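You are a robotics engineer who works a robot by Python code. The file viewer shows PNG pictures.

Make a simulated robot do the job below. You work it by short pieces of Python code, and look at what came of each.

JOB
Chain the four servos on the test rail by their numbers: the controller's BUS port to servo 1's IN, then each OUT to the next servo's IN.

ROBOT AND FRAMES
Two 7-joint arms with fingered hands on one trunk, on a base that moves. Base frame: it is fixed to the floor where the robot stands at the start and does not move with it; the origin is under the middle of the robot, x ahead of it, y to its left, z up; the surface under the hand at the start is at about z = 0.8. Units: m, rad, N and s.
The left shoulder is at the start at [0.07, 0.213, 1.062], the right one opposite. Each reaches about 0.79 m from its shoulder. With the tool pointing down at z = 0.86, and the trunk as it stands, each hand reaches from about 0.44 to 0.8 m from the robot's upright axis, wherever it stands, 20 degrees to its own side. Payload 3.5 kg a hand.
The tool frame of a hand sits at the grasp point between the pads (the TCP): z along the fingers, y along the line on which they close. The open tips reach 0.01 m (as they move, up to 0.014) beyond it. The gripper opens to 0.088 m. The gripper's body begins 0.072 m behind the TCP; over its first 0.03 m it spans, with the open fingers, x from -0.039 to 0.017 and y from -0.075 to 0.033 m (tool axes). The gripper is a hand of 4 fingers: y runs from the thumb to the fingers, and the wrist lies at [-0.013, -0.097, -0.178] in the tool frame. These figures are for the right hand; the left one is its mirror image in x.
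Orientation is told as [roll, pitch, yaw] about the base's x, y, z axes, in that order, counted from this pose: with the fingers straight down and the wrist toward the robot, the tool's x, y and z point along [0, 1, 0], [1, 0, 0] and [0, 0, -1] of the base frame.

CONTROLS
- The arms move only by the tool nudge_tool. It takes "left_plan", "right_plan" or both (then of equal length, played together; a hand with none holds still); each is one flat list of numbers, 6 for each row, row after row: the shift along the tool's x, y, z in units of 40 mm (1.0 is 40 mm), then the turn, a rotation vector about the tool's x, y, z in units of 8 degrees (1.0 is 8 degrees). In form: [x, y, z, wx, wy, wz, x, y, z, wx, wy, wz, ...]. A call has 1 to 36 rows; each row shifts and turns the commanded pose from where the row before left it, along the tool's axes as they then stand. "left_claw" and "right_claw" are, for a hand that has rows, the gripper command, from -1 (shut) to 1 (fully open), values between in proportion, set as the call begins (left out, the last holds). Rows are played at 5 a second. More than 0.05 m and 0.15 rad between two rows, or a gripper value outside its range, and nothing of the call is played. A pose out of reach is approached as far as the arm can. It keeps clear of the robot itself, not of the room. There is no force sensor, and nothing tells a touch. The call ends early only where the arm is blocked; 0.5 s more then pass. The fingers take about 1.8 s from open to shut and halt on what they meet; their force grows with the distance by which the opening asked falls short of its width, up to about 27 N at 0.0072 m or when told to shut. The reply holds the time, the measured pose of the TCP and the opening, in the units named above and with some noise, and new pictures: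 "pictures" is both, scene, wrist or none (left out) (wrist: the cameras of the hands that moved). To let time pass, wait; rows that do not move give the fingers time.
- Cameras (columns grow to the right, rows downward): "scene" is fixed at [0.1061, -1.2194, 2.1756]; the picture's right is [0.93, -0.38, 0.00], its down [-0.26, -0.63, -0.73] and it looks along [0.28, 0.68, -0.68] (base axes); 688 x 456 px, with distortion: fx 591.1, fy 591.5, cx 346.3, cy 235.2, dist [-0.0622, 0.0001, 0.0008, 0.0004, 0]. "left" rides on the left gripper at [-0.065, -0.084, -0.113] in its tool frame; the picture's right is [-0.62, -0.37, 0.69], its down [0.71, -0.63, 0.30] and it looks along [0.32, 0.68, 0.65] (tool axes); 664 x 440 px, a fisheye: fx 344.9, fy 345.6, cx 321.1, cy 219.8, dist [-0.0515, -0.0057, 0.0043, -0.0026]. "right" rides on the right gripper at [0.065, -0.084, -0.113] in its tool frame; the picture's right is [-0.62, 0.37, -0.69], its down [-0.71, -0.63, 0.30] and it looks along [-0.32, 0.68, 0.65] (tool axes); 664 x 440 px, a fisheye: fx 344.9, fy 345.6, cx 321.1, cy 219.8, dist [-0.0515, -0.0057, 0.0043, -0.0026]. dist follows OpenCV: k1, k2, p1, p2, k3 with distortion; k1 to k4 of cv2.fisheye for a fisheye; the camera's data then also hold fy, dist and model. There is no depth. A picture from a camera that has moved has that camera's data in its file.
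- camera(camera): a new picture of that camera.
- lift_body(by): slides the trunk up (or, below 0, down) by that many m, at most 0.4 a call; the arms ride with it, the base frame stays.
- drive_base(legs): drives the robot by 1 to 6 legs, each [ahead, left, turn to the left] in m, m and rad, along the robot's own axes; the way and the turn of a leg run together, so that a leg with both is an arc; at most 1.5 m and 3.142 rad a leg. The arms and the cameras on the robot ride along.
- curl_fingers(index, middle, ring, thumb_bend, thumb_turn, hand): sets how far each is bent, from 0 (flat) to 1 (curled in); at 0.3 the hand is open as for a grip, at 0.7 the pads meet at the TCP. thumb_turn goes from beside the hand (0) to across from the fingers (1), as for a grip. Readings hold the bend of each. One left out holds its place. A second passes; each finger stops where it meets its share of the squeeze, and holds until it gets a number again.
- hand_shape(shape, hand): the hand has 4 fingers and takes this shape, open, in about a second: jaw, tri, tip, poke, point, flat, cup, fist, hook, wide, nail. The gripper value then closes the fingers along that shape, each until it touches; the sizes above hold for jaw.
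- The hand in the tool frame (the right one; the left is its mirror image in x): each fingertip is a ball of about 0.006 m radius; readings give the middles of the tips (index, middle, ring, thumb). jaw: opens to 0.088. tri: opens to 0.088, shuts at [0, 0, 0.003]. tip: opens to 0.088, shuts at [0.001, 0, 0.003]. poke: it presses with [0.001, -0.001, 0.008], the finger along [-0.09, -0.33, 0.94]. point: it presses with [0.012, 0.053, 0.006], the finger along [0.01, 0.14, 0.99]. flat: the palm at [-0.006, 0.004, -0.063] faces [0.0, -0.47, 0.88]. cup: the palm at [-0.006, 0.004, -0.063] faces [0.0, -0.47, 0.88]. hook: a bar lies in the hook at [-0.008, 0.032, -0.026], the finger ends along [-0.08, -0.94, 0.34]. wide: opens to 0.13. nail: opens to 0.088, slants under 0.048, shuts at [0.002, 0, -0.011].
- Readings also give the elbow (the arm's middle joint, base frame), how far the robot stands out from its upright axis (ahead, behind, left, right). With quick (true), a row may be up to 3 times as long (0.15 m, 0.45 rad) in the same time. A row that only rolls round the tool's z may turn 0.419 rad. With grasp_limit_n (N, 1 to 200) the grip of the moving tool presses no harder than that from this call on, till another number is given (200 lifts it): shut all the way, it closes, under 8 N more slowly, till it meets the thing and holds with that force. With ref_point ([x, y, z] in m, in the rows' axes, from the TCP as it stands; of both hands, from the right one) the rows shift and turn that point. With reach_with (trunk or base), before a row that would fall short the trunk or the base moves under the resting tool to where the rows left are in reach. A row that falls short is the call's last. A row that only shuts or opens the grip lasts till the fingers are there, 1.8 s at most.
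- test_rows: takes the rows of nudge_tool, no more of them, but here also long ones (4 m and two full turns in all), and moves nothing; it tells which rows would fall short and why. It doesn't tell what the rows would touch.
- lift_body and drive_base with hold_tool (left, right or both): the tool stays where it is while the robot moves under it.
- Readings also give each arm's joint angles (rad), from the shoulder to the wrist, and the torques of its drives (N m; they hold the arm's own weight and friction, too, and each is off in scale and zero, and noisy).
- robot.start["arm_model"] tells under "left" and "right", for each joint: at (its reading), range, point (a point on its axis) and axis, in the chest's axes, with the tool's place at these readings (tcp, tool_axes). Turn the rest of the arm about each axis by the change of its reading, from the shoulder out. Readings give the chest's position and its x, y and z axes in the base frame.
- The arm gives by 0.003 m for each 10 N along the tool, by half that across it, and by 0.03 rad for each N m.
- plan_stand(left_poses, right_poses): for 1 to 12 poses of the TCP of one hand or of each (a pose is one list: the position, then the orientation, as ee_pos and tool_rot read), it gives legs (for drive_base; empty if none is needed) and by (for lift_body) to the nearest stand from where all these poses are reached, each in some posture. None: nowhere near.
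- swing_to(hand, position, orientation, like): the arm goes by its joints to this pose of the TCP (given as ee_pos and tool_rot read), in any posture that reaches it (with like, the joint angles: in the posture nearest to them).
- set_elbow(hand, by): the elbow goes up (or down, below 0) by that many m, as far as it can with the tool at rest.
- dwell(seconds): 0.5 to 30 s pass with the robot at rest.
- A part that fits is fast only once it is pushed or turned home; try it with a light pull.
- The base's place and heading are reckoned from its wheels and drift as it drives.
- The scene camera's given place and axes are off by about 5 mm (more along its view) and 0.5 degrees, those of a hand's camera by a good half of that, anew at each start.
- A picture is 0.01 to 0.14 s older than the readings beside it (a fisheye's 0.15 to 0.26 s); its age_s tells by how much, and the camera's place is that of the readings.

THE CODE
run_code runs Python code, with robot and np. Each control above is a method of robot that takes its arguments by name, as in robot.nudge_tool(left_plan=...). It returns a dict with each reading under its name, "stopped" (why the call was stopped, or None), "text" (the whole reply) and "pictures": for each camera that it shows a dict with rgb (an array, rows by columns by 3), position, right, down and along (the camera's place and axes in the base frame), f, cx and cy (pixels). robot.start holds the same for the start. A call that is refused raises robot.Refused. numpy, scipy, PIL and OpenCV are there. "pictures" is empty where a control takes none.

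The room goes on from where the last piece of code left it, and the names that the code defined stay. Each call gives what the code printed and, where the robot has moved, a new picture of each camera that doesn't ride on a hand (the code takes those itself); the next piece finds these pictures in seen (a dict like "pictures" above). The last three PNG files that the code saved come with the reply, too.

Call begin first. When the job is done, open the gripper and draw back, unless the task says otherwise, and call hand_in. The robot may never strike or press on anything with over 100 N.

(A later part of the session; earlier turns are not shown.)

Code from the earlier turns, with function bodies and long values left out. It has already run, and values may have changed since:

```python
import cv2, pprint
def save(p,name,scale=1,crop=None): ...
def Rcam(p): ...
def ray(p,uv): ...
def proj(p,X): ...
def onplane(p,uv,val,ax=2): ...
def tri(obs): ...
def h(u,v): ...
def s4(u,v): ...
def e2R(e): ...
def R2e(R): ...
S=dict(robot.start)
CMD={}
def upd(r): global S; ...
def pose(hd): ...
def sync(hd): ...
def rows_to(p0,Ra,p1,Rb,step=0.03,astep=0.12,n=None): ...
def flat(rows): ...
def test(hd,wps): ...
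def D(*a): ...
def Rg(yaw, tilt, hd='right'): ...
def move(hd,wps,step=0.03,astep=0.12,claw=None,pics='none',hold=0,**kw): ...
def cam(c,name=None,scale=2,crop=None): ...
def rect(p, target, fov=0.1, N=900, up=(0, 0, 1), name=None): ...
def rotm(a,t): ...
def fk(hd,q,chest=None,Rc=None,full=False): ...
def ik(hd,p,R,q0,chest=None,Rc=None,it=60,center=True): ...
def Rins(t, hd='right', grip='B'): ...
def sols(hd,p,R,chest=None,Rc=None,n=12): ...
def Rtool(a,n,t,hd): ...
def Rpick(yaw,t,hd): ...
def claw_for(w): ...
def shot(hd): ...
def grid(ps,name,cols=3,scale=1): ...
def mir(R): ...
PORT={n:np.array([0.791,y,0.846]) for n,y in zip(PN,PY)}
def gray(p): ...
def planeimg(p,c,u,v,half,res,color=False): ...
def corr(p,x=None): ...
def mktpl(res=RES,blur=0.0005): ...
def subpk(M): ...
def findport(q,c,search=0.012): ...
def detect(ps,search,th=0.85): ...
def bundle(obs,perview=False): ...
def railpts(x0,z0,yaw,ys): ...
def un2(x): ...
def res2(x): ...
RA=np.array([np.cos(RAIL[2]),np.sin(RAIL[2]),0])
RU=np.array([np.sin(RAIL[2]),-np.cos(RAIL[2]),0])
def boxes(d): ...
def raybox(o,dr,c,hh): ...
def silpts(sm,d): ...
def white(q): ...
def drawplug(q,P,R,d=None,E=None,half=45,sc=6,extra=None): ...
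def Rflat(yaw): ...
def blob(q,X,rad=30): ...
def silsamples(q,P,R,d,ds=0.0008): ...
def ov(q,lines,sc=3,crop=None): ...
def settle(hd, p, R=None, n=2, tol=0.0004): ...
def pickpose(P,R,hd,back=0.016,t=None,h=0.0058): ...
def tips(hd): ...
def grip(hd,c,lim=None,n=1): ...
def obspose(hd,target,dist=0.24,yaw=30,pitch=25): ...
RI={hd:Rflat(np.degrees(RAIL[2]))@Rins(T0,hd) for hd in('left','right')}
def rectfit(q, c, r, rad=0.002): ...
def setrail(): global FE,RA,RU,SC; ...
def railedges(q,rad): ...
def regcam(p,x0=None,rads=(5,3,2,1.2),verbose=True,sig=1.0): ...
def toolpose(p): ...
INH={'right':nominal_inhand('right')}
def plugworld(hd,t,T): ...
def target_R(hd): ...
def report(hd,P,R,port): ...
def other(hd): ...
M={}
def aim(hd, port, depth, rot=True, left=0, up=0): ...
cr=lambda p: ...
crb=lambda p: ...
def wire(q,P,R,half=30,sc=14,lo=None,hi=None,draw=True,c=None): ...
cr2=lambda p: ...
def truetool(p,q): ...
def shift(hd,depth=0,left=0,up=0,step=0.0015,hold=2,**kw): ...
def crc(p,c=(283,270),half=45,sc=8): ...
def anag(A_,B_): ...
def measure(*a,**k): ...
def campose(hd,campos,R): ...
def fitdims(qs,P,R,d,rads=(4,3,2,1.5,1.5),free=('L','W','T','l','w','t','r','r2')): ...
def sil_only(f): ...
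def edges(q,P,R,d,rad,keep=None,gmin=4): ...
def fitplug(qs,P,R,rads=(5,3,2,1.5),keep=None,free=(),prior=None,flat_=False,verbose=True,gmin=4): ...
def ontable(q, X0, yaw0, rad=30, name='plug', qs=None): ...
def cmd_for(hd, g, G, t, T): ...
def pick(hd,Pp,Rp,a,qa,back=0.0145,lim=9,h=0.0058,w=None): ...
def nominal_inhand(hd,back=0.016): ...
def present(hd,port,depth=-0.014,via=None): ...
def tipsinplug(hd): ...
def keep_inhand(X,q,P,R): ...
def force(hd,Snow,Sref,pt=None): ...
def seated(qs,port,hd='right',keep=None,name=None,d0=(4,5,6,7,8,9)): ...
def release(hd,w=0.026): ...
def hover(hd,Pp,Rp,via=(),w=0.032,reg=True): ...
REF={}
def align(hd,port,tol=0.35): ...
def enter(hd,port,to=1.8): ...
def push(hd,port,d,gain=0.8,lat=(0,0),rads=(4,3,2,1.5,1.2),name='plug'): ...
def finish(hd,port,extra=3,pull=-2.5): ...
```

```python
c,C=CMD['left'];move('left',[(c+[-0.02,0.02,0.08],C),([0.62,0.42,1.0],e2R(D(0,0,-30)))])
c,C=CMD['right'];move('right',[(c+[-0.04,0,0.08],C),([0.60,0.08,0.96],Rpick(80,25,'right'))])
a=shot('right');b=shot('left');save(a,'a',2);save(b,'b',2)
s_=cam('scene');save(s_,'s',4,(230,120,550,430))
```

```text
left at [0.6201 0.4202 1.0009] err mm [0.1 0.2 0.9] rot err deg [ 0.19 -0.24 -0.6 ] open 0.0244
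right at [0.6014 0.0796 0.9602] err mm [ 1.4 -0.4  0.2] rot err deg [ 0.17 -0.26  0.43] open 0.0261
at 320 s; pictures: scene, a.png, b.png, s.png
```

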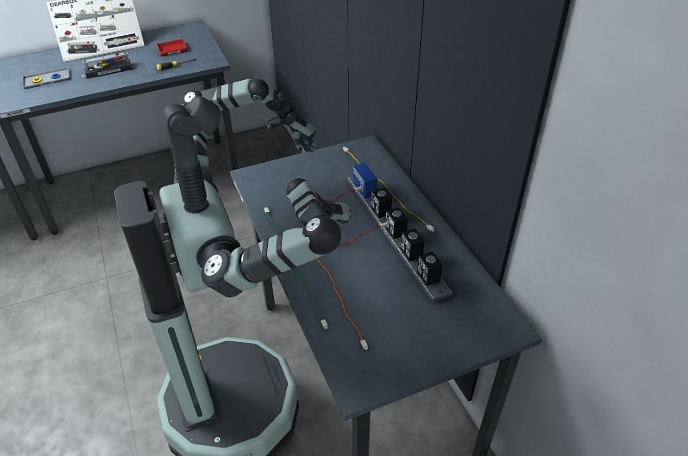

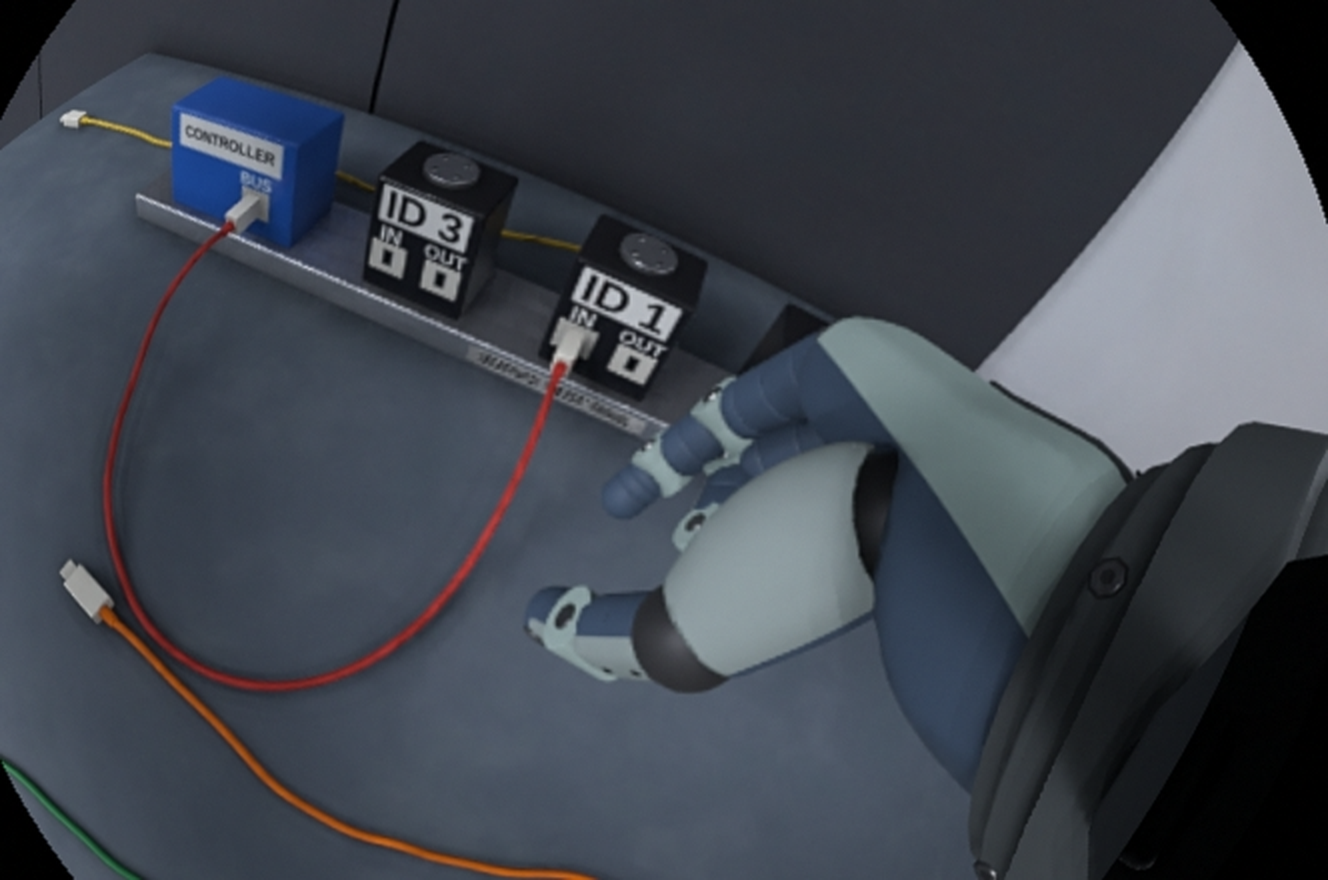

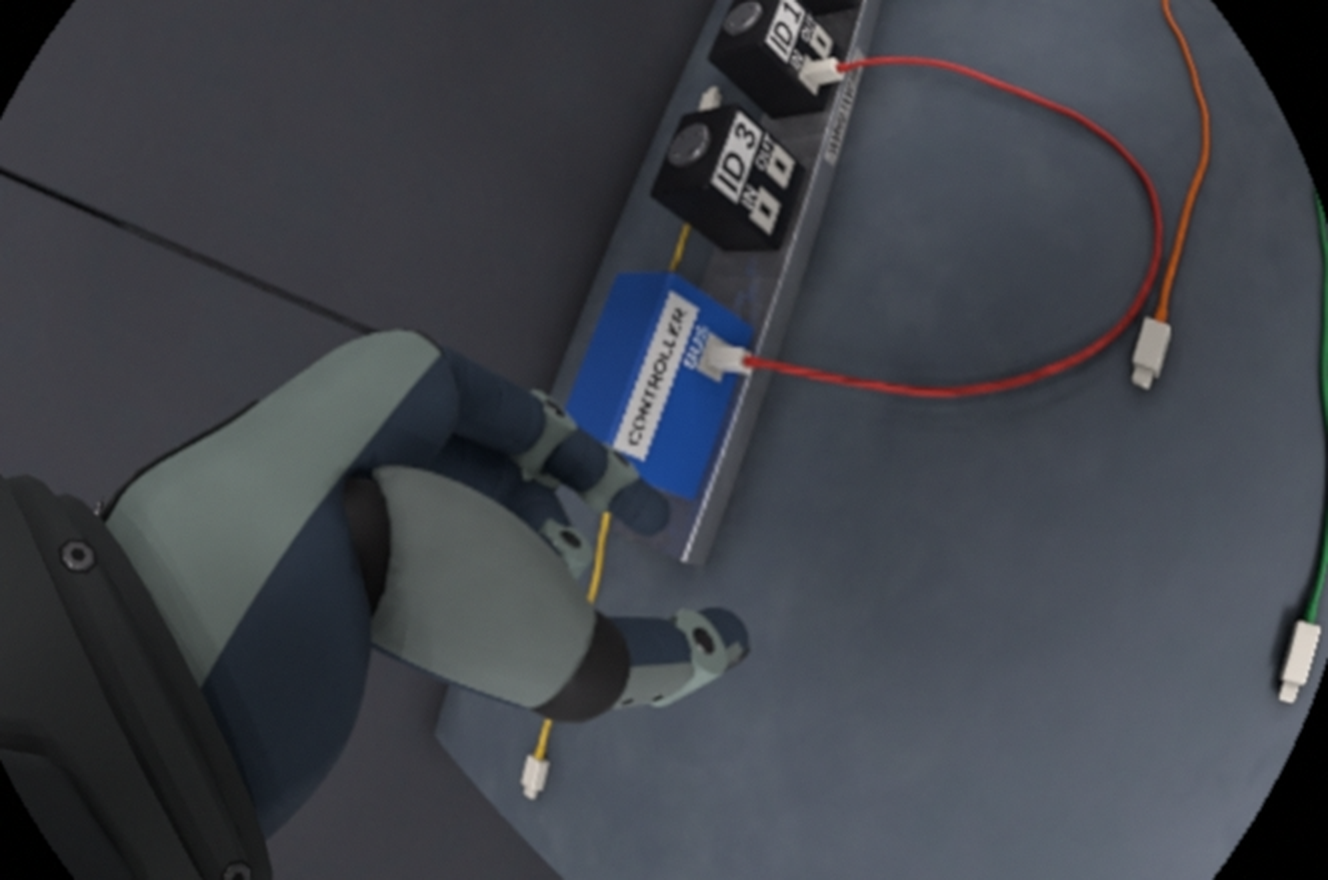

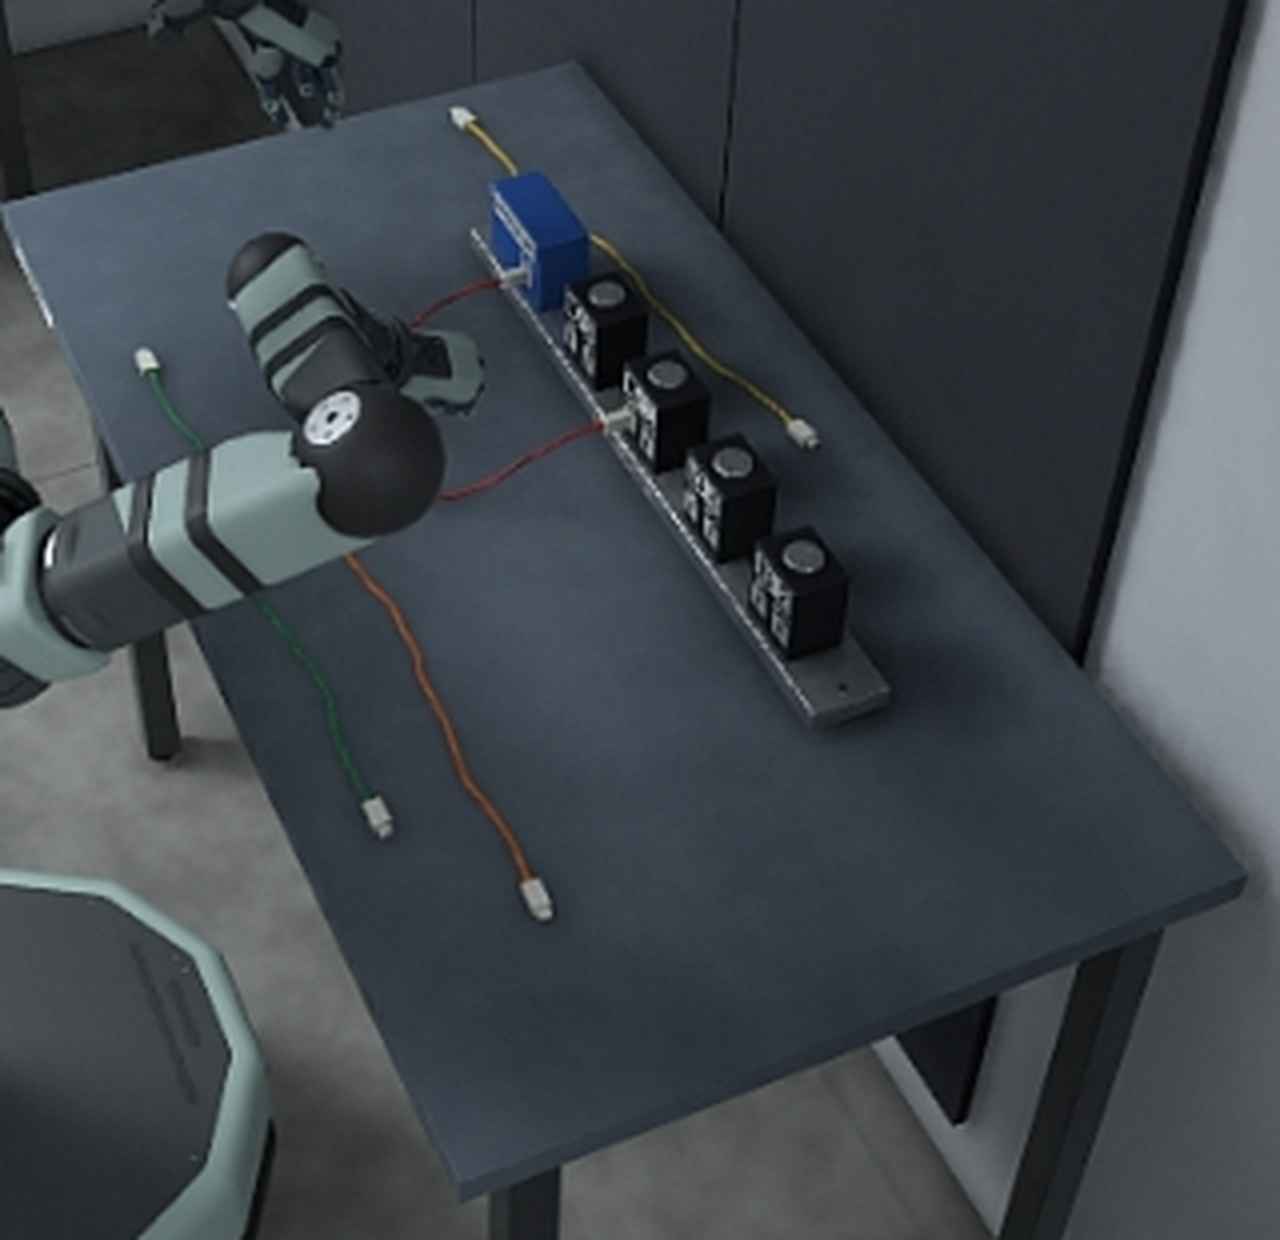

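```python
qa=regcam(a);qb=regcam(b)
Pp,Rp=ontable(qb,onplane(qb,h(1150,350),0.807),90,name=None)
def topview(q,c,half=0.1,res=0.00025,z=0.803):
    im=planeimg(q,np.array([c[0],c[1],z]),[0,-1,0],[-1,0,0],half,res,True).copy();n=im.shape[0]//2
    st=0.02 if half<0.15 else 0.05
    for k in range(-20,21):
        x=np.round(c[0]/st)*st+k*st;r=int(n-(x-c[0])/res);y=np.round(c[1]/st)*st+k*st;cc=int(n-(y-c[1])/res)
        if 0<=r<2*n: im[r,::6]=255;cv2.putText(im,'%.2f'%x,(2,r-2),0,0.4,(255,255,255))
        if 0<=cc<2*n: im[::6,cc]=255;cv2.putText(im,'%.2f'%y,(cc+2,12),0,0.4,(255,255,255))
    return im
grid([topview(qa,Pp,0.08),topview(qb,Pp,0.08)],'top',2)
print(tri([(qa,h(110,540)),(qb,h(1085,352))]))
```

```text
right reg n 406 403 med 0.08 dx mm [-1.  -0.8  0.3] mrad [ 0.6 -1.1 -0.3] rects [0, 1, 2, 3, 4, 9, 10, 13]
left reg n 314 307 med 0.09 dx mm [-0.1 -0.8 -0.5] mrad [ 1.4 -0.6  0.6] rects [0, 1, 2, 9, 10, 13]
plug [0.5601 0.2815 0.8052] yaw 80.3 score 98 med 0.15
(array([0.5908, 0.2769, 0.8017]), [array([ 1.3, -2.8]), array([2.9, 0.8])])
at 320 s; pictures: top.png
```

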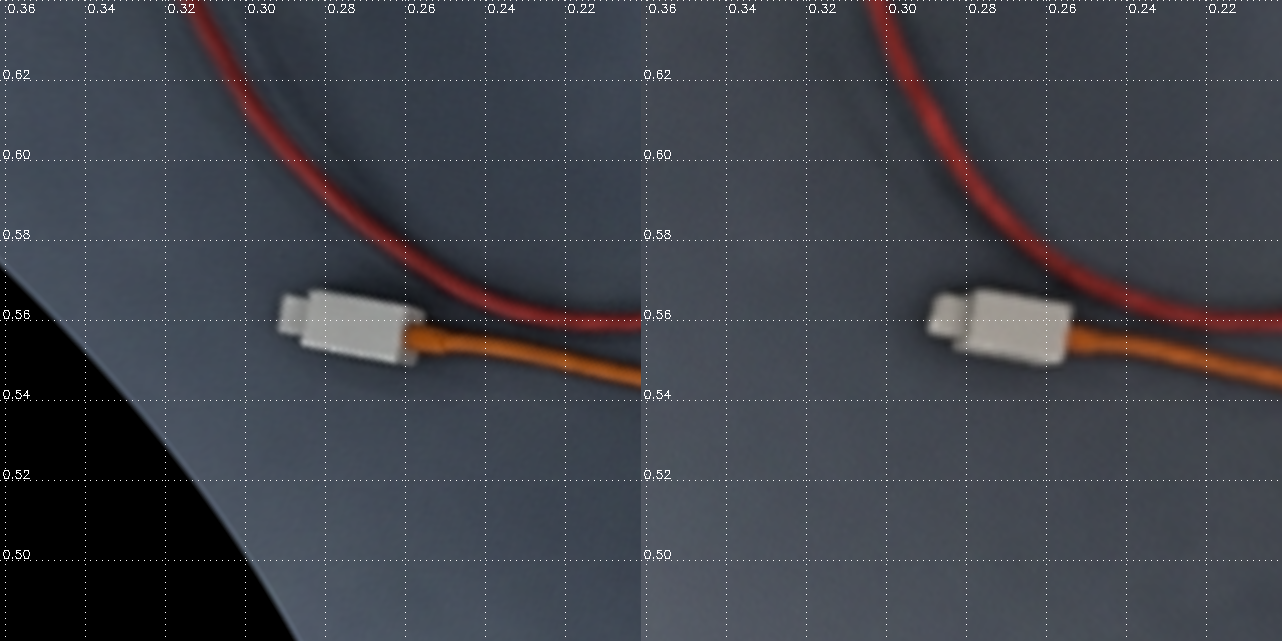

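```python
g,G=pickpose(Pp,Rp,'right')
test('right',[(g+[0,-0.02,0.08],G),(g,G),(g+[0,0,0.07],G),([0.62,0.12,0.9],G),(PORT['1O']+[-0.08,0,0.03],RI['right']),(PORT['1O']-0.014*RA,RI['right'])]);
def pick(hd,Pp,Rp,a,qa,back=0.016,lim=9,h=0.0052,w=None,land=0,side=0):
    g,G=pickpose(Pp,Rp,hd,back,h=h);t,T=truetool(a,qa);c,C=cmd_for(hd,g,G,t,T)
    print('true-cmd',np.round((t-CMD[hd][0])*1e3,1))
    o=land*Rp[:,0]+side*Rp[:,1]
    move(hd,[(c+o+[0,0,0.018],C)],step=0.01,astep=0.06,claw=None if w is None else claw_for(w),hold=0 if w is None else 3)
    move(hd,([(c+o+[0,0,0.001],C)] if land or side else [])+[(c,C)],step=0.004,hold=1)
    x0=shot(hd)
    grip(hd,-1,lim);grip(hd,-1,None,3)
    INH[hd]=nominal_inhand(hd,back)
    x=shot(hd)
    move(hd,[(c+[0,0,0.03],C)],step=0.008)
    x2=shot(hd);cc=(280,265) if hd=='right' else (375,270)
    grid([crc(p,cc,70,4) for p in (x0,x,x2)],'pick',3)
    return x
Pp,Rp,a,qa=hover('right',Pp,Rp,w=0.024)
x=pick('right',Pp,Rp,a,qa,land=0.010,side=0.001)
```

```text
every row is in reach
right fingertips at the last pose, as now bent (base frame): [[0.78, 0.08, 0.827], [0.75, 0.048, 0.85], [0.735, 0.05, 0.852], [0.78, 0.079, 0.866]]
right at [0.554  0.243  0.8306] err mm [-0.1 -3.4  0.6] rot err deg [ 0.12 -0.02  0.17] open 0.0239
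right reg n 600 597 med 0.07 dx mm [-0.2 -1.1  1.1] mrad [-0.5 -1.6  1.5] rects [0, 1, 2, 3, 4, 5, 6, 7, 8, 9, 10, 11, 12, 13]
plug [0.56   0.2811 0.8052] yaw 80.0 score 129 med 0.17
true-cmd [ 0.3 -1.9 -0.4]
right at [0.558  0.2745 0.8255] err mm [ 0.6 -1.2 -0.3] rot err deg [ 0.12 -0.08  0.68] open 0.0239
right at [0.5571 0.266  0.8094] err mm [0.4 0.3 1.6] rot err deg [ 0.51 -0.15  0.57] open 0.0245
open 0.0143 [-0.0001, 0.0137, 0.0036] [0.0004, -0.013, 0.0037] [0.558  0.2642 0.811 ]
open 0.0097 [0.0004, 0.0108, 0.0026] [0.0007, -0.0111, 0.0015] [0.5576 0.2642 0.8108]
right at [0.5576 0.2637 0.836 ] err mm [ 0.9 -2.  -1.8] rot err deg [0.25 0.01 0.56] open 0.0107
at 331 s; pictures: scene, plug.png, pick.png
```

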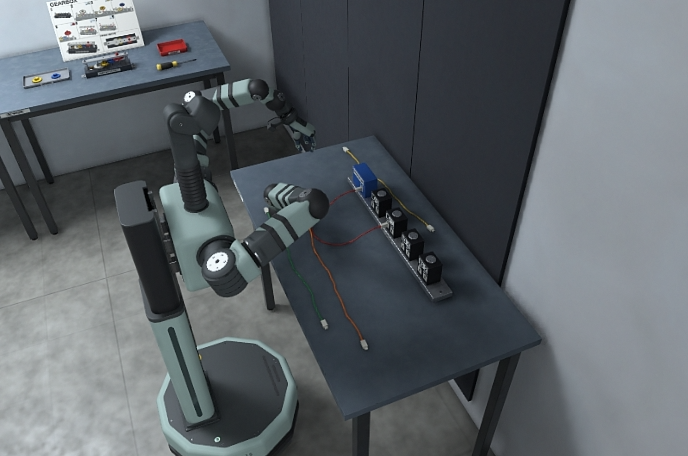

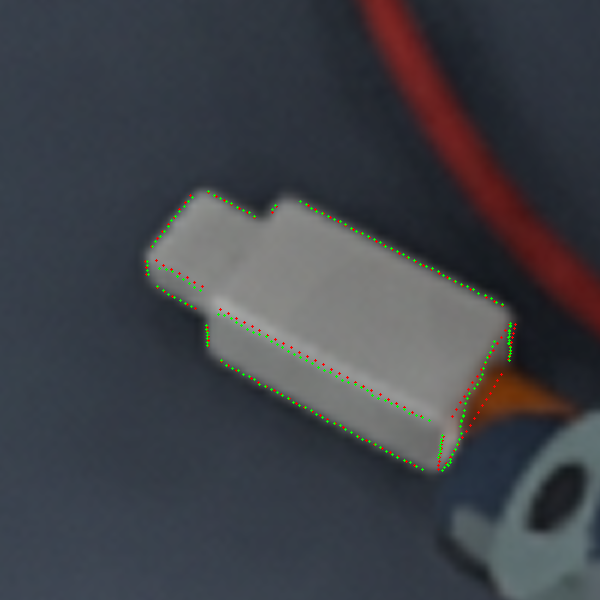

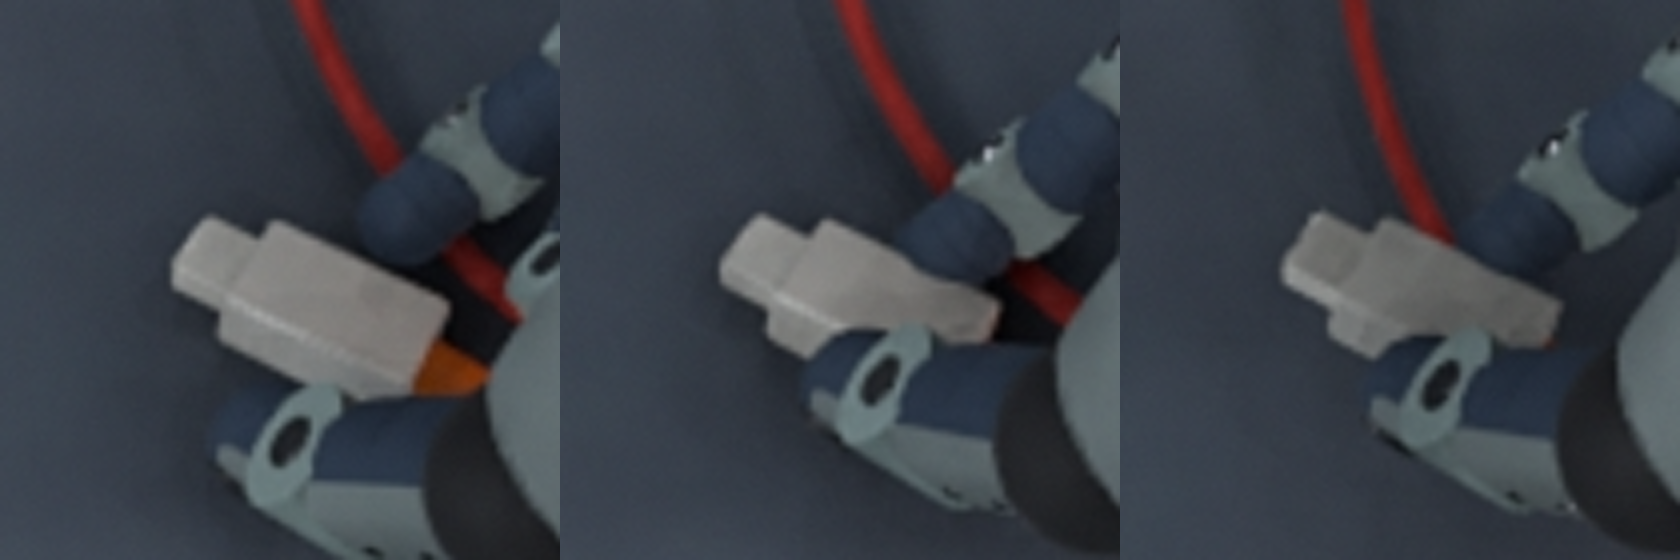

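```python
def watch(hd,port,dist=0.23,yaw=50,pitch=10,back=0.035):
    o,O=obspose(hd,PORT[port]-back*RA,dist,yaw,pitch);s=1 if hd=='left' else -1
    return move(hd,[(o+[-0.03,0.04*s,0.08],O),(o,O)],claw=-0.85)
present('right','1O',-0.016,via=[([0.63,0.13,0.90],Rpick(60,35,'right'))])
watch('left','1O')
measure('right','1O',rads=(5,3,2,1.5,1.2),verbose=True);print(tipsinplug('right'))
grid([M['a'],M['b']],'a',2,1.3)
```

```text
right at [0.7387 0.0732 0.8458] err mm [0.5 0.3 0.2] rot err deg [ 0.15 -0.05  0.41] open 0.012
right at [0.7516 0.0743 0.8466] err mm [1.4 1.3 1. ] rot err deg [ 0.3  -0.13  0.41] open 0.0113
left at [0.7443 0.1881 0.869 ] err mm [-1.8 -1.9  0.6] rot err deg [-0.09  0.07 -0.33] open 0.0075
right reg n 242 242 med 0.1 dx mm [-0.4 -0.8 -0.2] mrad [-2.8  1.2 -0.6] rects [1, 2, 3, 4, 5, 6, 9, 10, 11]
left reg n 313 310 med 0.08 dx mm [-0.7 -1.2 -1.3] mrad [ 0.2 -0.7 -0.5] rects [1, 2, 3, 4, 5, 6, 7, 8, 9, 10, 11]
n [81, 145] med res 0.15 inl 0.85
n [81, 145] shift in hand mm [-0.7  1.  -1.2] deg [ 4.   2.9 -2.5] true-read mm [1.3 1.9 0.6] read-cmd [-0.2 -1.7  0.2]
nose vs slot: depth -15.58 left 0.92 up -0.76 mm | roll 4.2 pitch 2.9 yaw -2.2 deg
[[-13.8126 -11.6596   3.7013]
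 [-15.0014  11.8291   3.1643]]
at 345 s; pictures: scene, plug.png, a.png
```

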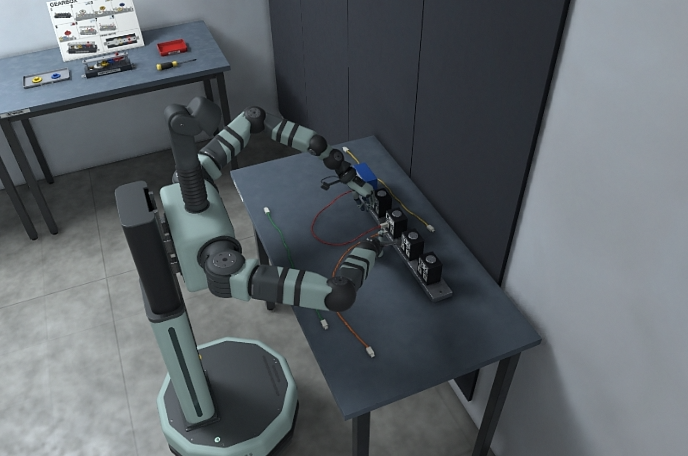

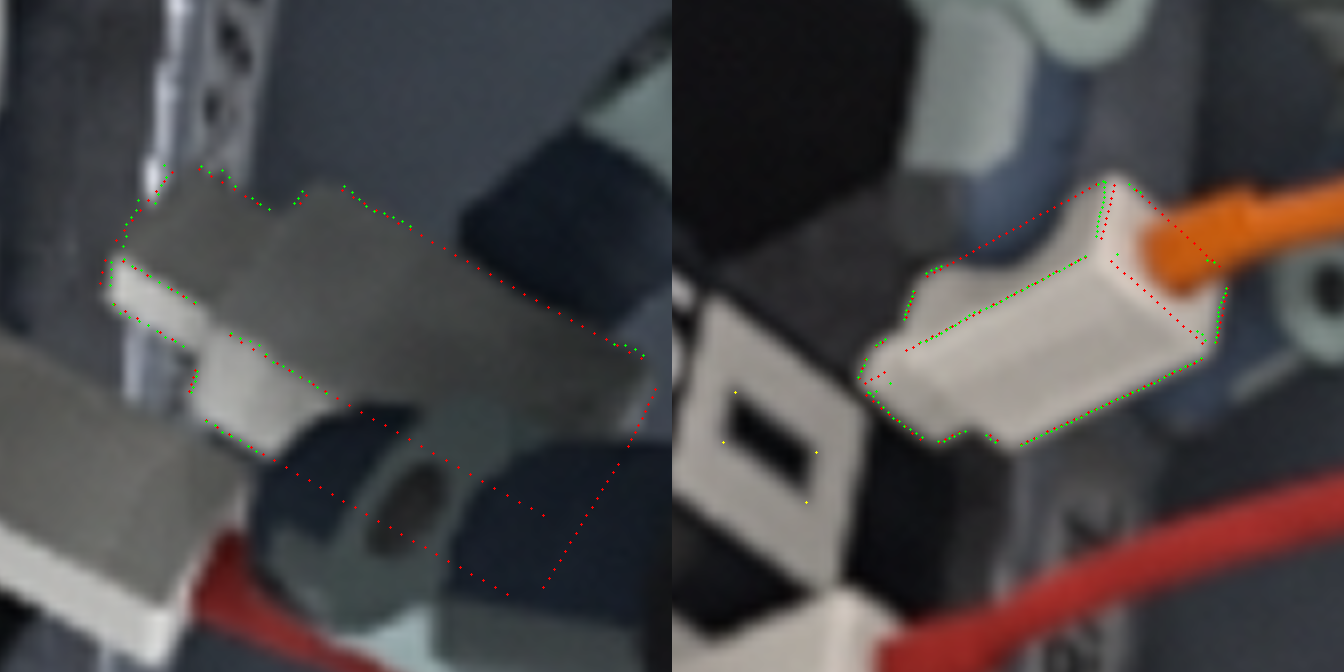

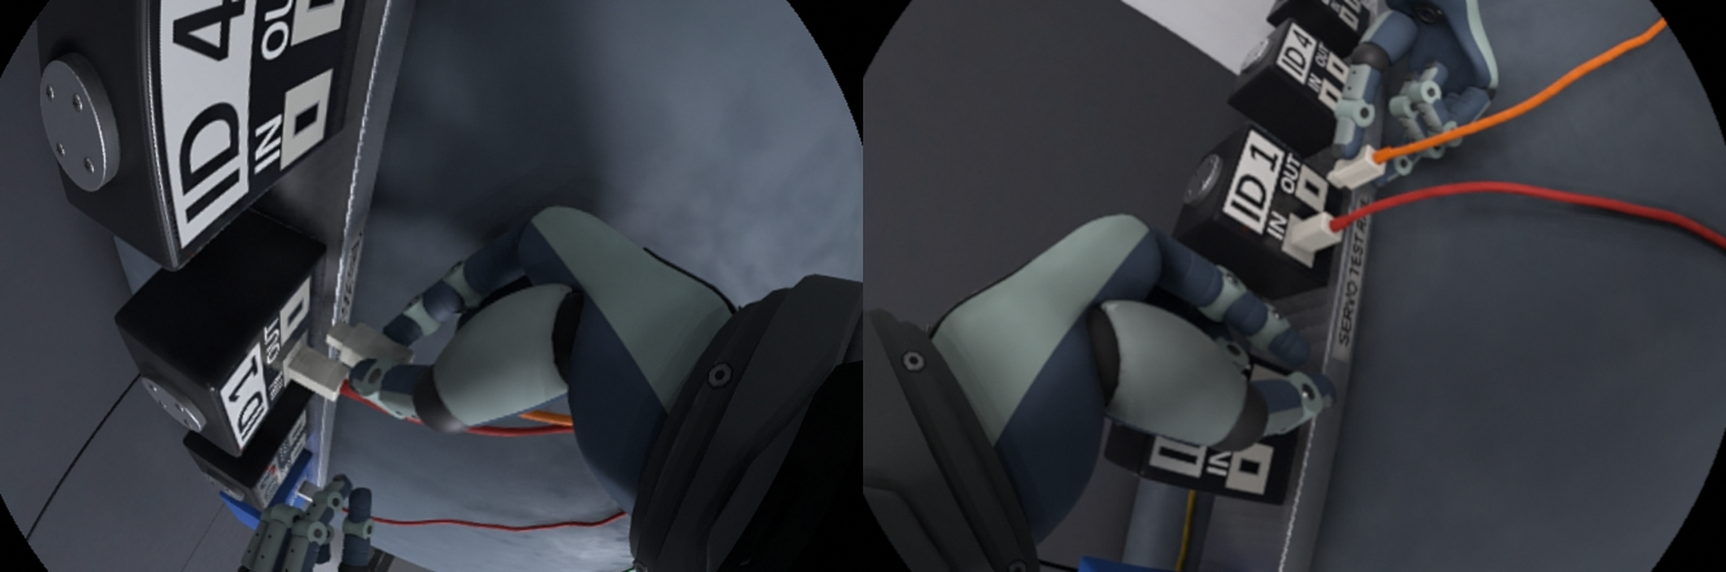

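```python
def okstate(dmin,rmax=6.5,lmax=1.0):
    e=M['e']*1e3;ok=e@RA>dmin and np.abs(M['rv']).max()<rmax and np.hypot(e@RU,e[2]-0.3)<lmax
    if not ok: print('HALT')
    return ok
def start(hd,port):
    if not align(hd,port): return False
    enter(hd,port)
    if not okstate(-0.3,lmax=0.8): return False
    push(hd,port,2,name='p1')
    if not okstate(0.9): return False
    push(hd,port,2.5)
    return okstate(1.4)
def drive_home(hd,port):
    push(hd,port,3,gain=0.5,name='p1')
    if not okstate(2.2): return False
    grip(hd,-1,14,1)
    for k in range(4):
        if M['e']@RA>0.0072: return True
        push(hd,port,3.5,gain=0.5)
        if M['F'][0]>17: break
        if M['e']@RA<0.0072 and not okstate(2.5,7.5,1.5): return False
    return M['e']@RA>0.0072
print(start('right','1O'))
```

```text
right at [0.7599 0.0722 0.8445] err mm [ 0.   0.8 -1.1] rot err deg [ 0.32 -0.16  0.36] open 0.0118
n [80, 134] shift in hand mm [-0.4  0.2  0.8] deg [-0.4 -3.4  1.4] true-read mm [ 0.4 -0.4  1.6] read-cmd [-0.2  0.7 -1.1]
nose vs slot: depth -7.41 left 0.66 up 1.06 mm | roll -0.3 pitch -3.5 yaw 1.4 deg
right at [0.7644 0.0717 0.8474] err mm [0.2 0.3 1.2] rot err deg [ 0.21 -0.18  0.47] open 0.0118
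n [80, 146] shift in hand mm [ 0.5 -0.3  0.2] deg [ 0.4 -0.9 -0.6] true-read mm [ 0.7  0.2 -0.7] read-cmd [0.2 0.3 1.1]
nose vs slot: depth -1.70 left -0.19 up 0.52 mm | roll 0.3 pitch -0.9 yaw -0.4 deg
right at [0.7651 0.0709 0.8469] err mm [ 2.2 -0.6  1. ] rot err deg [ 0.09 -0.18  0.42] open 0.0118
n [79, 142] shift in hand mm [-0.8  0.2 -0.2] deg [-0.4  0.8  0.2] true-read mm [-1.   0.5 -0.2] read-cmd [ 2.2 -0.4  1.1]
nose vs slot: depth -3.57 left -0.21 up 0.47 mm | roll -0.1 pitch -0.2 yaw -0.2 deg
right at [0.7682 0.0718 0.8468] err mm [-0.  -0.   1.2] rot err deg [ 0.15 -0.18  0.42] open 0.0119
n [61, 119] shift in hand mm [-0.6  0.2 -0. ] deg [-0.3 -0.6  0.7] true-read mm [ 0.3 -0.  -0.8] read-cmd [-0.  -0.   1.3]
nose vs slot: depth 0.31 left 0.26 up -0.29 mm | roll -0.4 pitch -0.8 yaw 0.5 deg
force [ 1.  -0.7  1.1] [[-13.5359 -11.4897   3.4781]
 [-13.5719  11.6192   2.8413]]
right at [0.7704 0.0714 0.8466] err mm [ 0.2 -0.6  0.7] rot err deg [ 0.21 -0.17  0.42] open 0.0099
n [54, 98] shift in hand mm [-0.1 -0.3 -0. ] deg [-1.3  2.7 -0.2] true-read mm [-1.1  0.8 -0.3] read-cmd [ 0.3 -0.6  0.8]
nose vs slot: depth 1.11 left 0.40 up -0.36 mm | roll -1.7 pitch 1.9 yaw 0.4 deg
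force [ 2.8 -0.1  0.6] tips [[-13.2, -10.3, 3.2], [-14.2, 11.0, 2.8]]
right at [0.7708 0.0719 0.846 ] err mm [-1.9 -0.2  0.7] rot err deg [ 0.33 -0.16  0.7 ] open 0.0103
n [54, 98] shift in hand mm [-1.  -0.   0.5] deg [-0.2 -2.3 -0.4] true-read mm [-0.3  0.3 -0. ] read-cmd [-1.9 -0.3  0.5]
nose vs slot: depth 1.16 left 0.29 up -0.16 mm | roll -1.7 pitch -0.4 yaw 0.1 deg
force [ 5.8  0.6 -0.7] tips [[-13.4, -11.4, 2.3], [-13.3, 11.6, 2.9]]
HALT
False
at 355 s; pictures: scene, p1.png, plug.png
```

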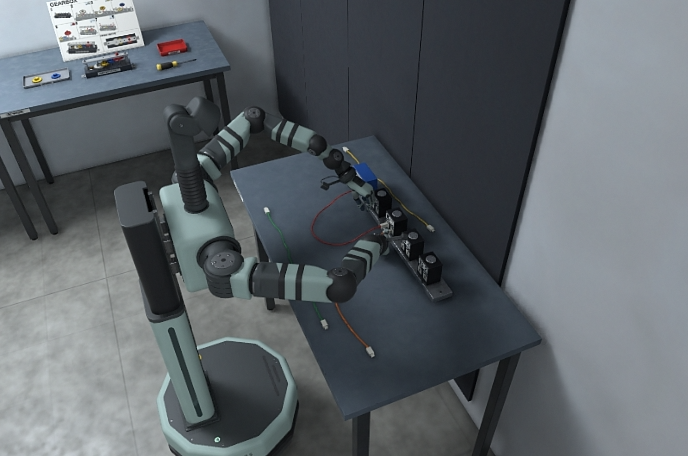

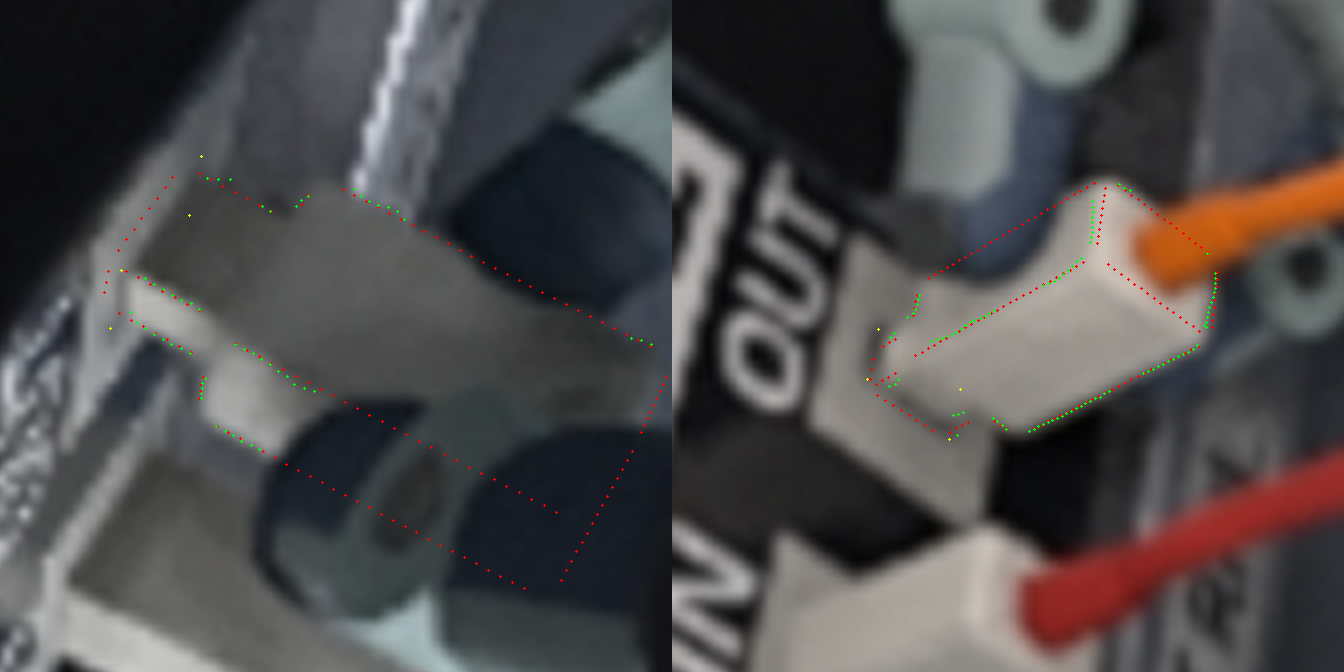

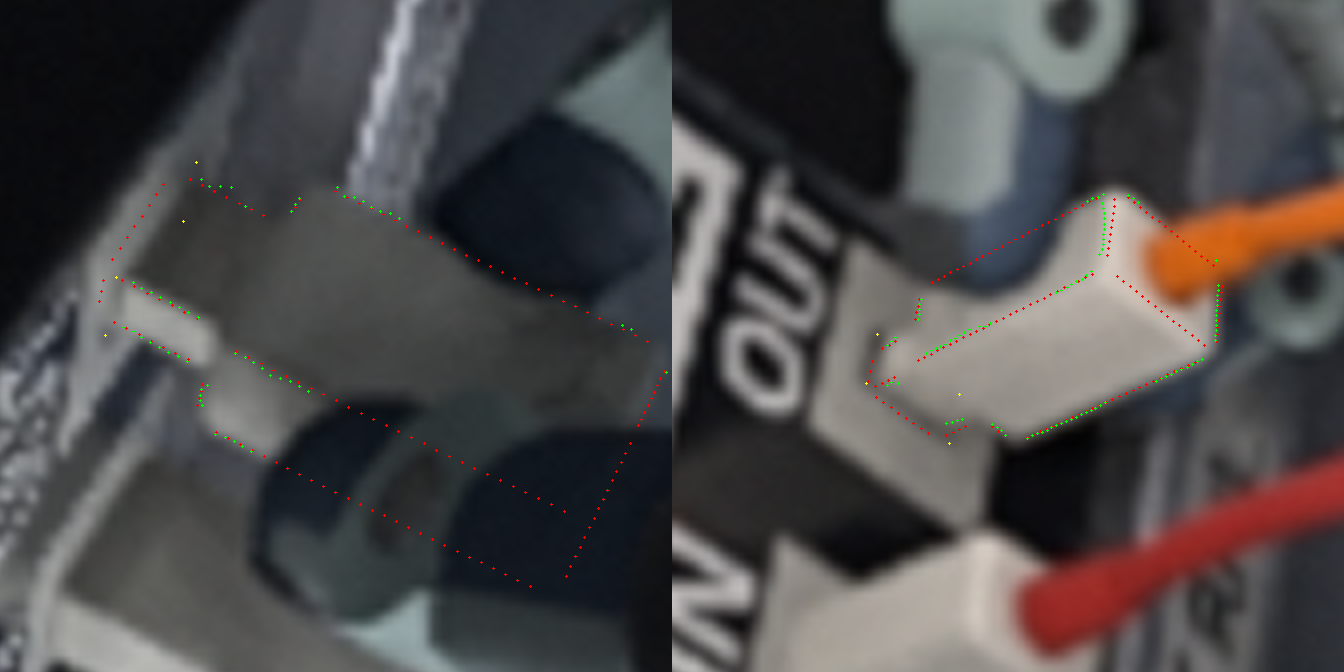

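```python
shift('right',-2.5,-0.3,0.6,step=0.0012,hold=1)
shift('right',2.5,0,0,step=0.0012,hold=0)
measure('right','1O',rads=(4,3,2,1.5,1.2));print(force('right',S,REF['right'])[0])
```

```text
right at [0.7688 0.0713 0.8472] err mm [-1.4 -0.5  1.3] rot err deg [ 0.21 -0.2   0.59] open 0.0103
right at [0.7706 0.0716 0.8459] err mm [-2.1 -0.2  0. ] rot err deg [ 0.16 -0.13  0.59] open 0.0105
n [52, 106] shift in hand mm [ 0.3  0.1 -0.5] deg [0.5 2.3 1.3] true-read mm [-0.3  0.3  0.8] read-cmd [-2.  -0.2  0. ]
nose vs slot: depth 1.41 left 0.35 up -0.14 mm | roll -1.3 pitch 1.9 yaw 1.5 deg
[ 5.8  0.3 -0.4]
at 357 s; pictures: scene, plug.png
```

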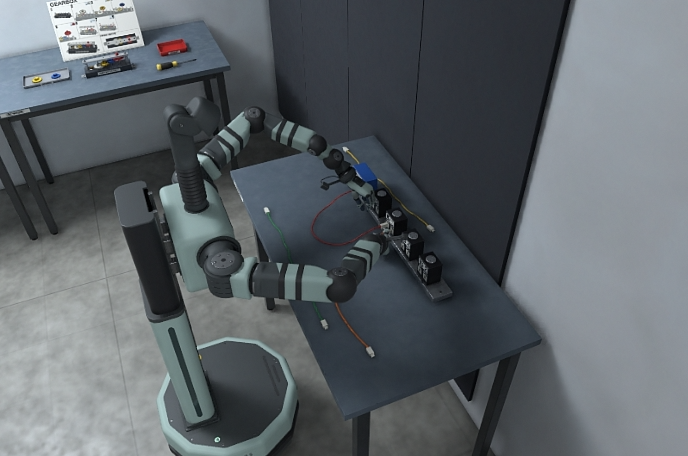

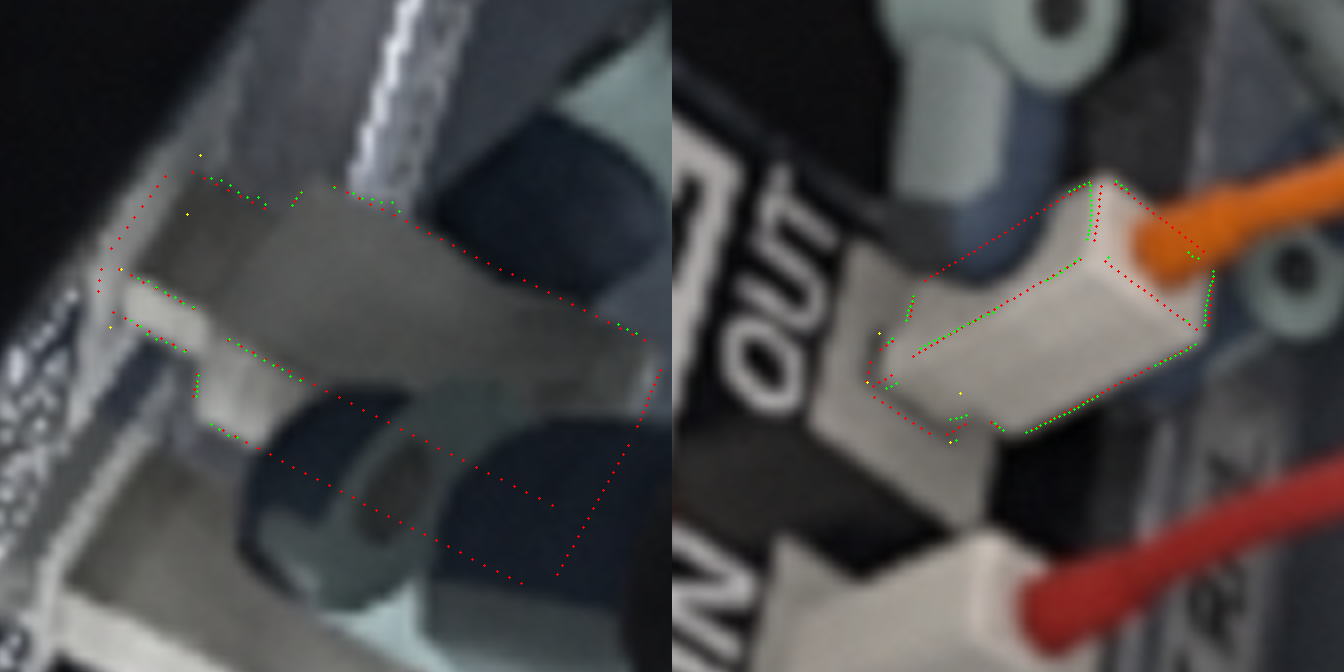

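```python
print(drive_home('right','1O'))
```

```text
right at [0.7714 0.0708 0.8481] err mm [-4.3 -1.4  2.6] rot err deg [ 0.34 -0.08  0.64] open 0.0105
n [46, 90] shift in hand mm [-1.2 -0.1  0.3] deg [-0.1 -1.2 -0.5] true-read mm [ 0.1  1.2 -1.7] read-cmd [-4.2 -1.4  2.7]
nose vs slot: depth 1.41 left 0.29 up 0.09 mm | roll -1.4 pitch 0.8 yaw 1.0 deg
force [ 9.5  1.3 -0.6] tips [[-12.4, -11.4, 2.2], [-12.2, 10.2, 1.9]]
HALT
False
at 359 s; pictures: scene, p1.png
```

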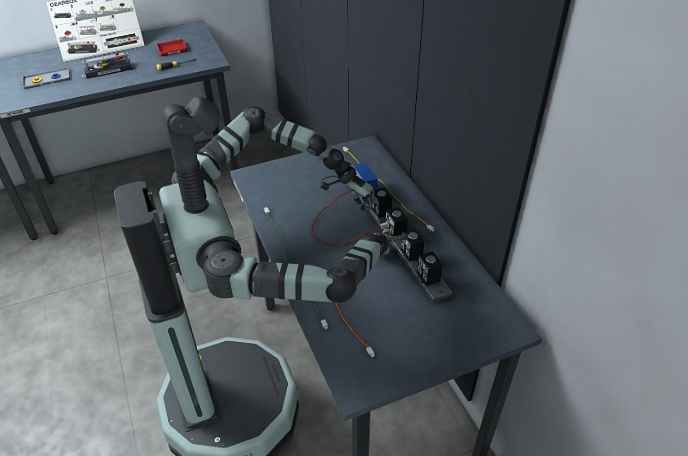

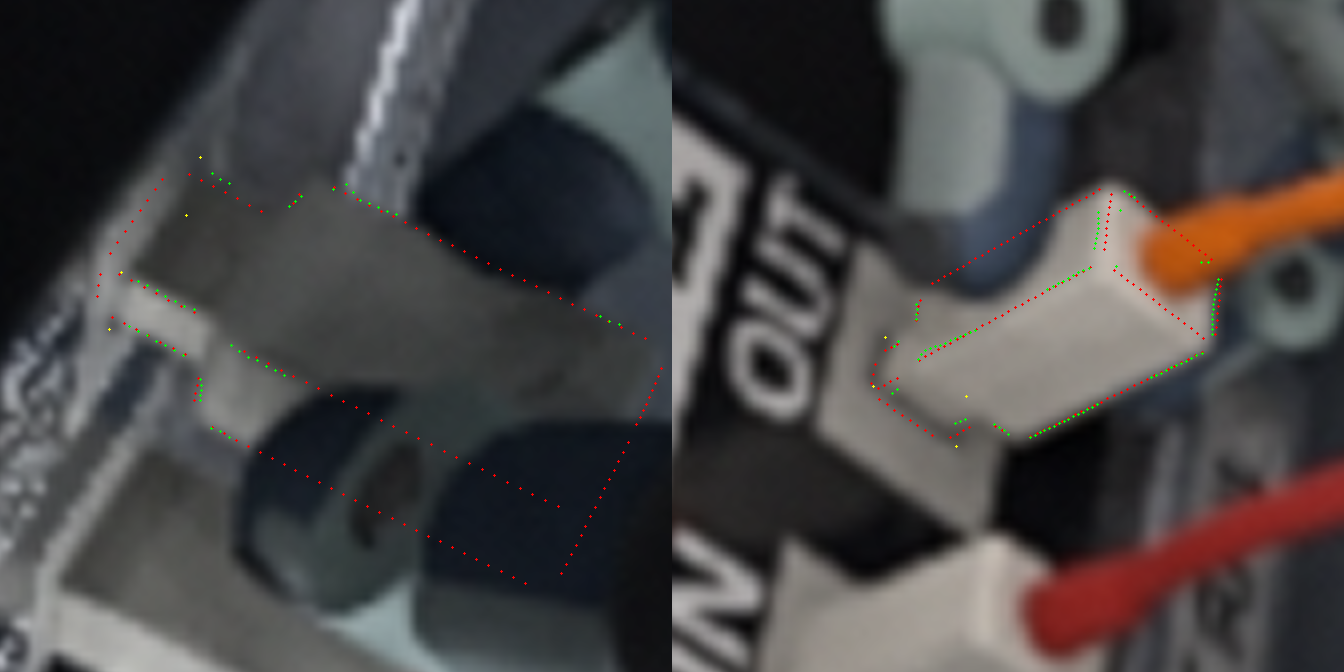

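```python
shift('right',-10.5,0,0,step=0.002,hold=1)
measure('right','1O',rads=(4,3,2,1.5,1.2));print(force('right',S,REF['right'])[0],tipsinplug('right'))
```

```text
right at [0.7666 0.0709 0.8466] err mm [ 1.4 -1.1  1.1] rot err deg [ 0.09 -0.19  0.3 ] open 0.0097
n [73, 112] shift in hand mm [ 2.3 -0.2 -0.6] deg [ 2.6  2.4 -1.7] true-read mm [-0.1  1.  -0.4] read-cmd [ 1.3 -1.2  1.1]
nose vs slot: depth -1.45 left -0.36 up -1.03 mm | roll 1.1 pitch 3.1 yaw -1.0 deg
[-0.6 -0.7  0.5] [[-13.9545 -10.3224   2.7696]
 [-14.2065  10.7709   2.8553]]
at 361 s; pictures: scene, plug.png
```

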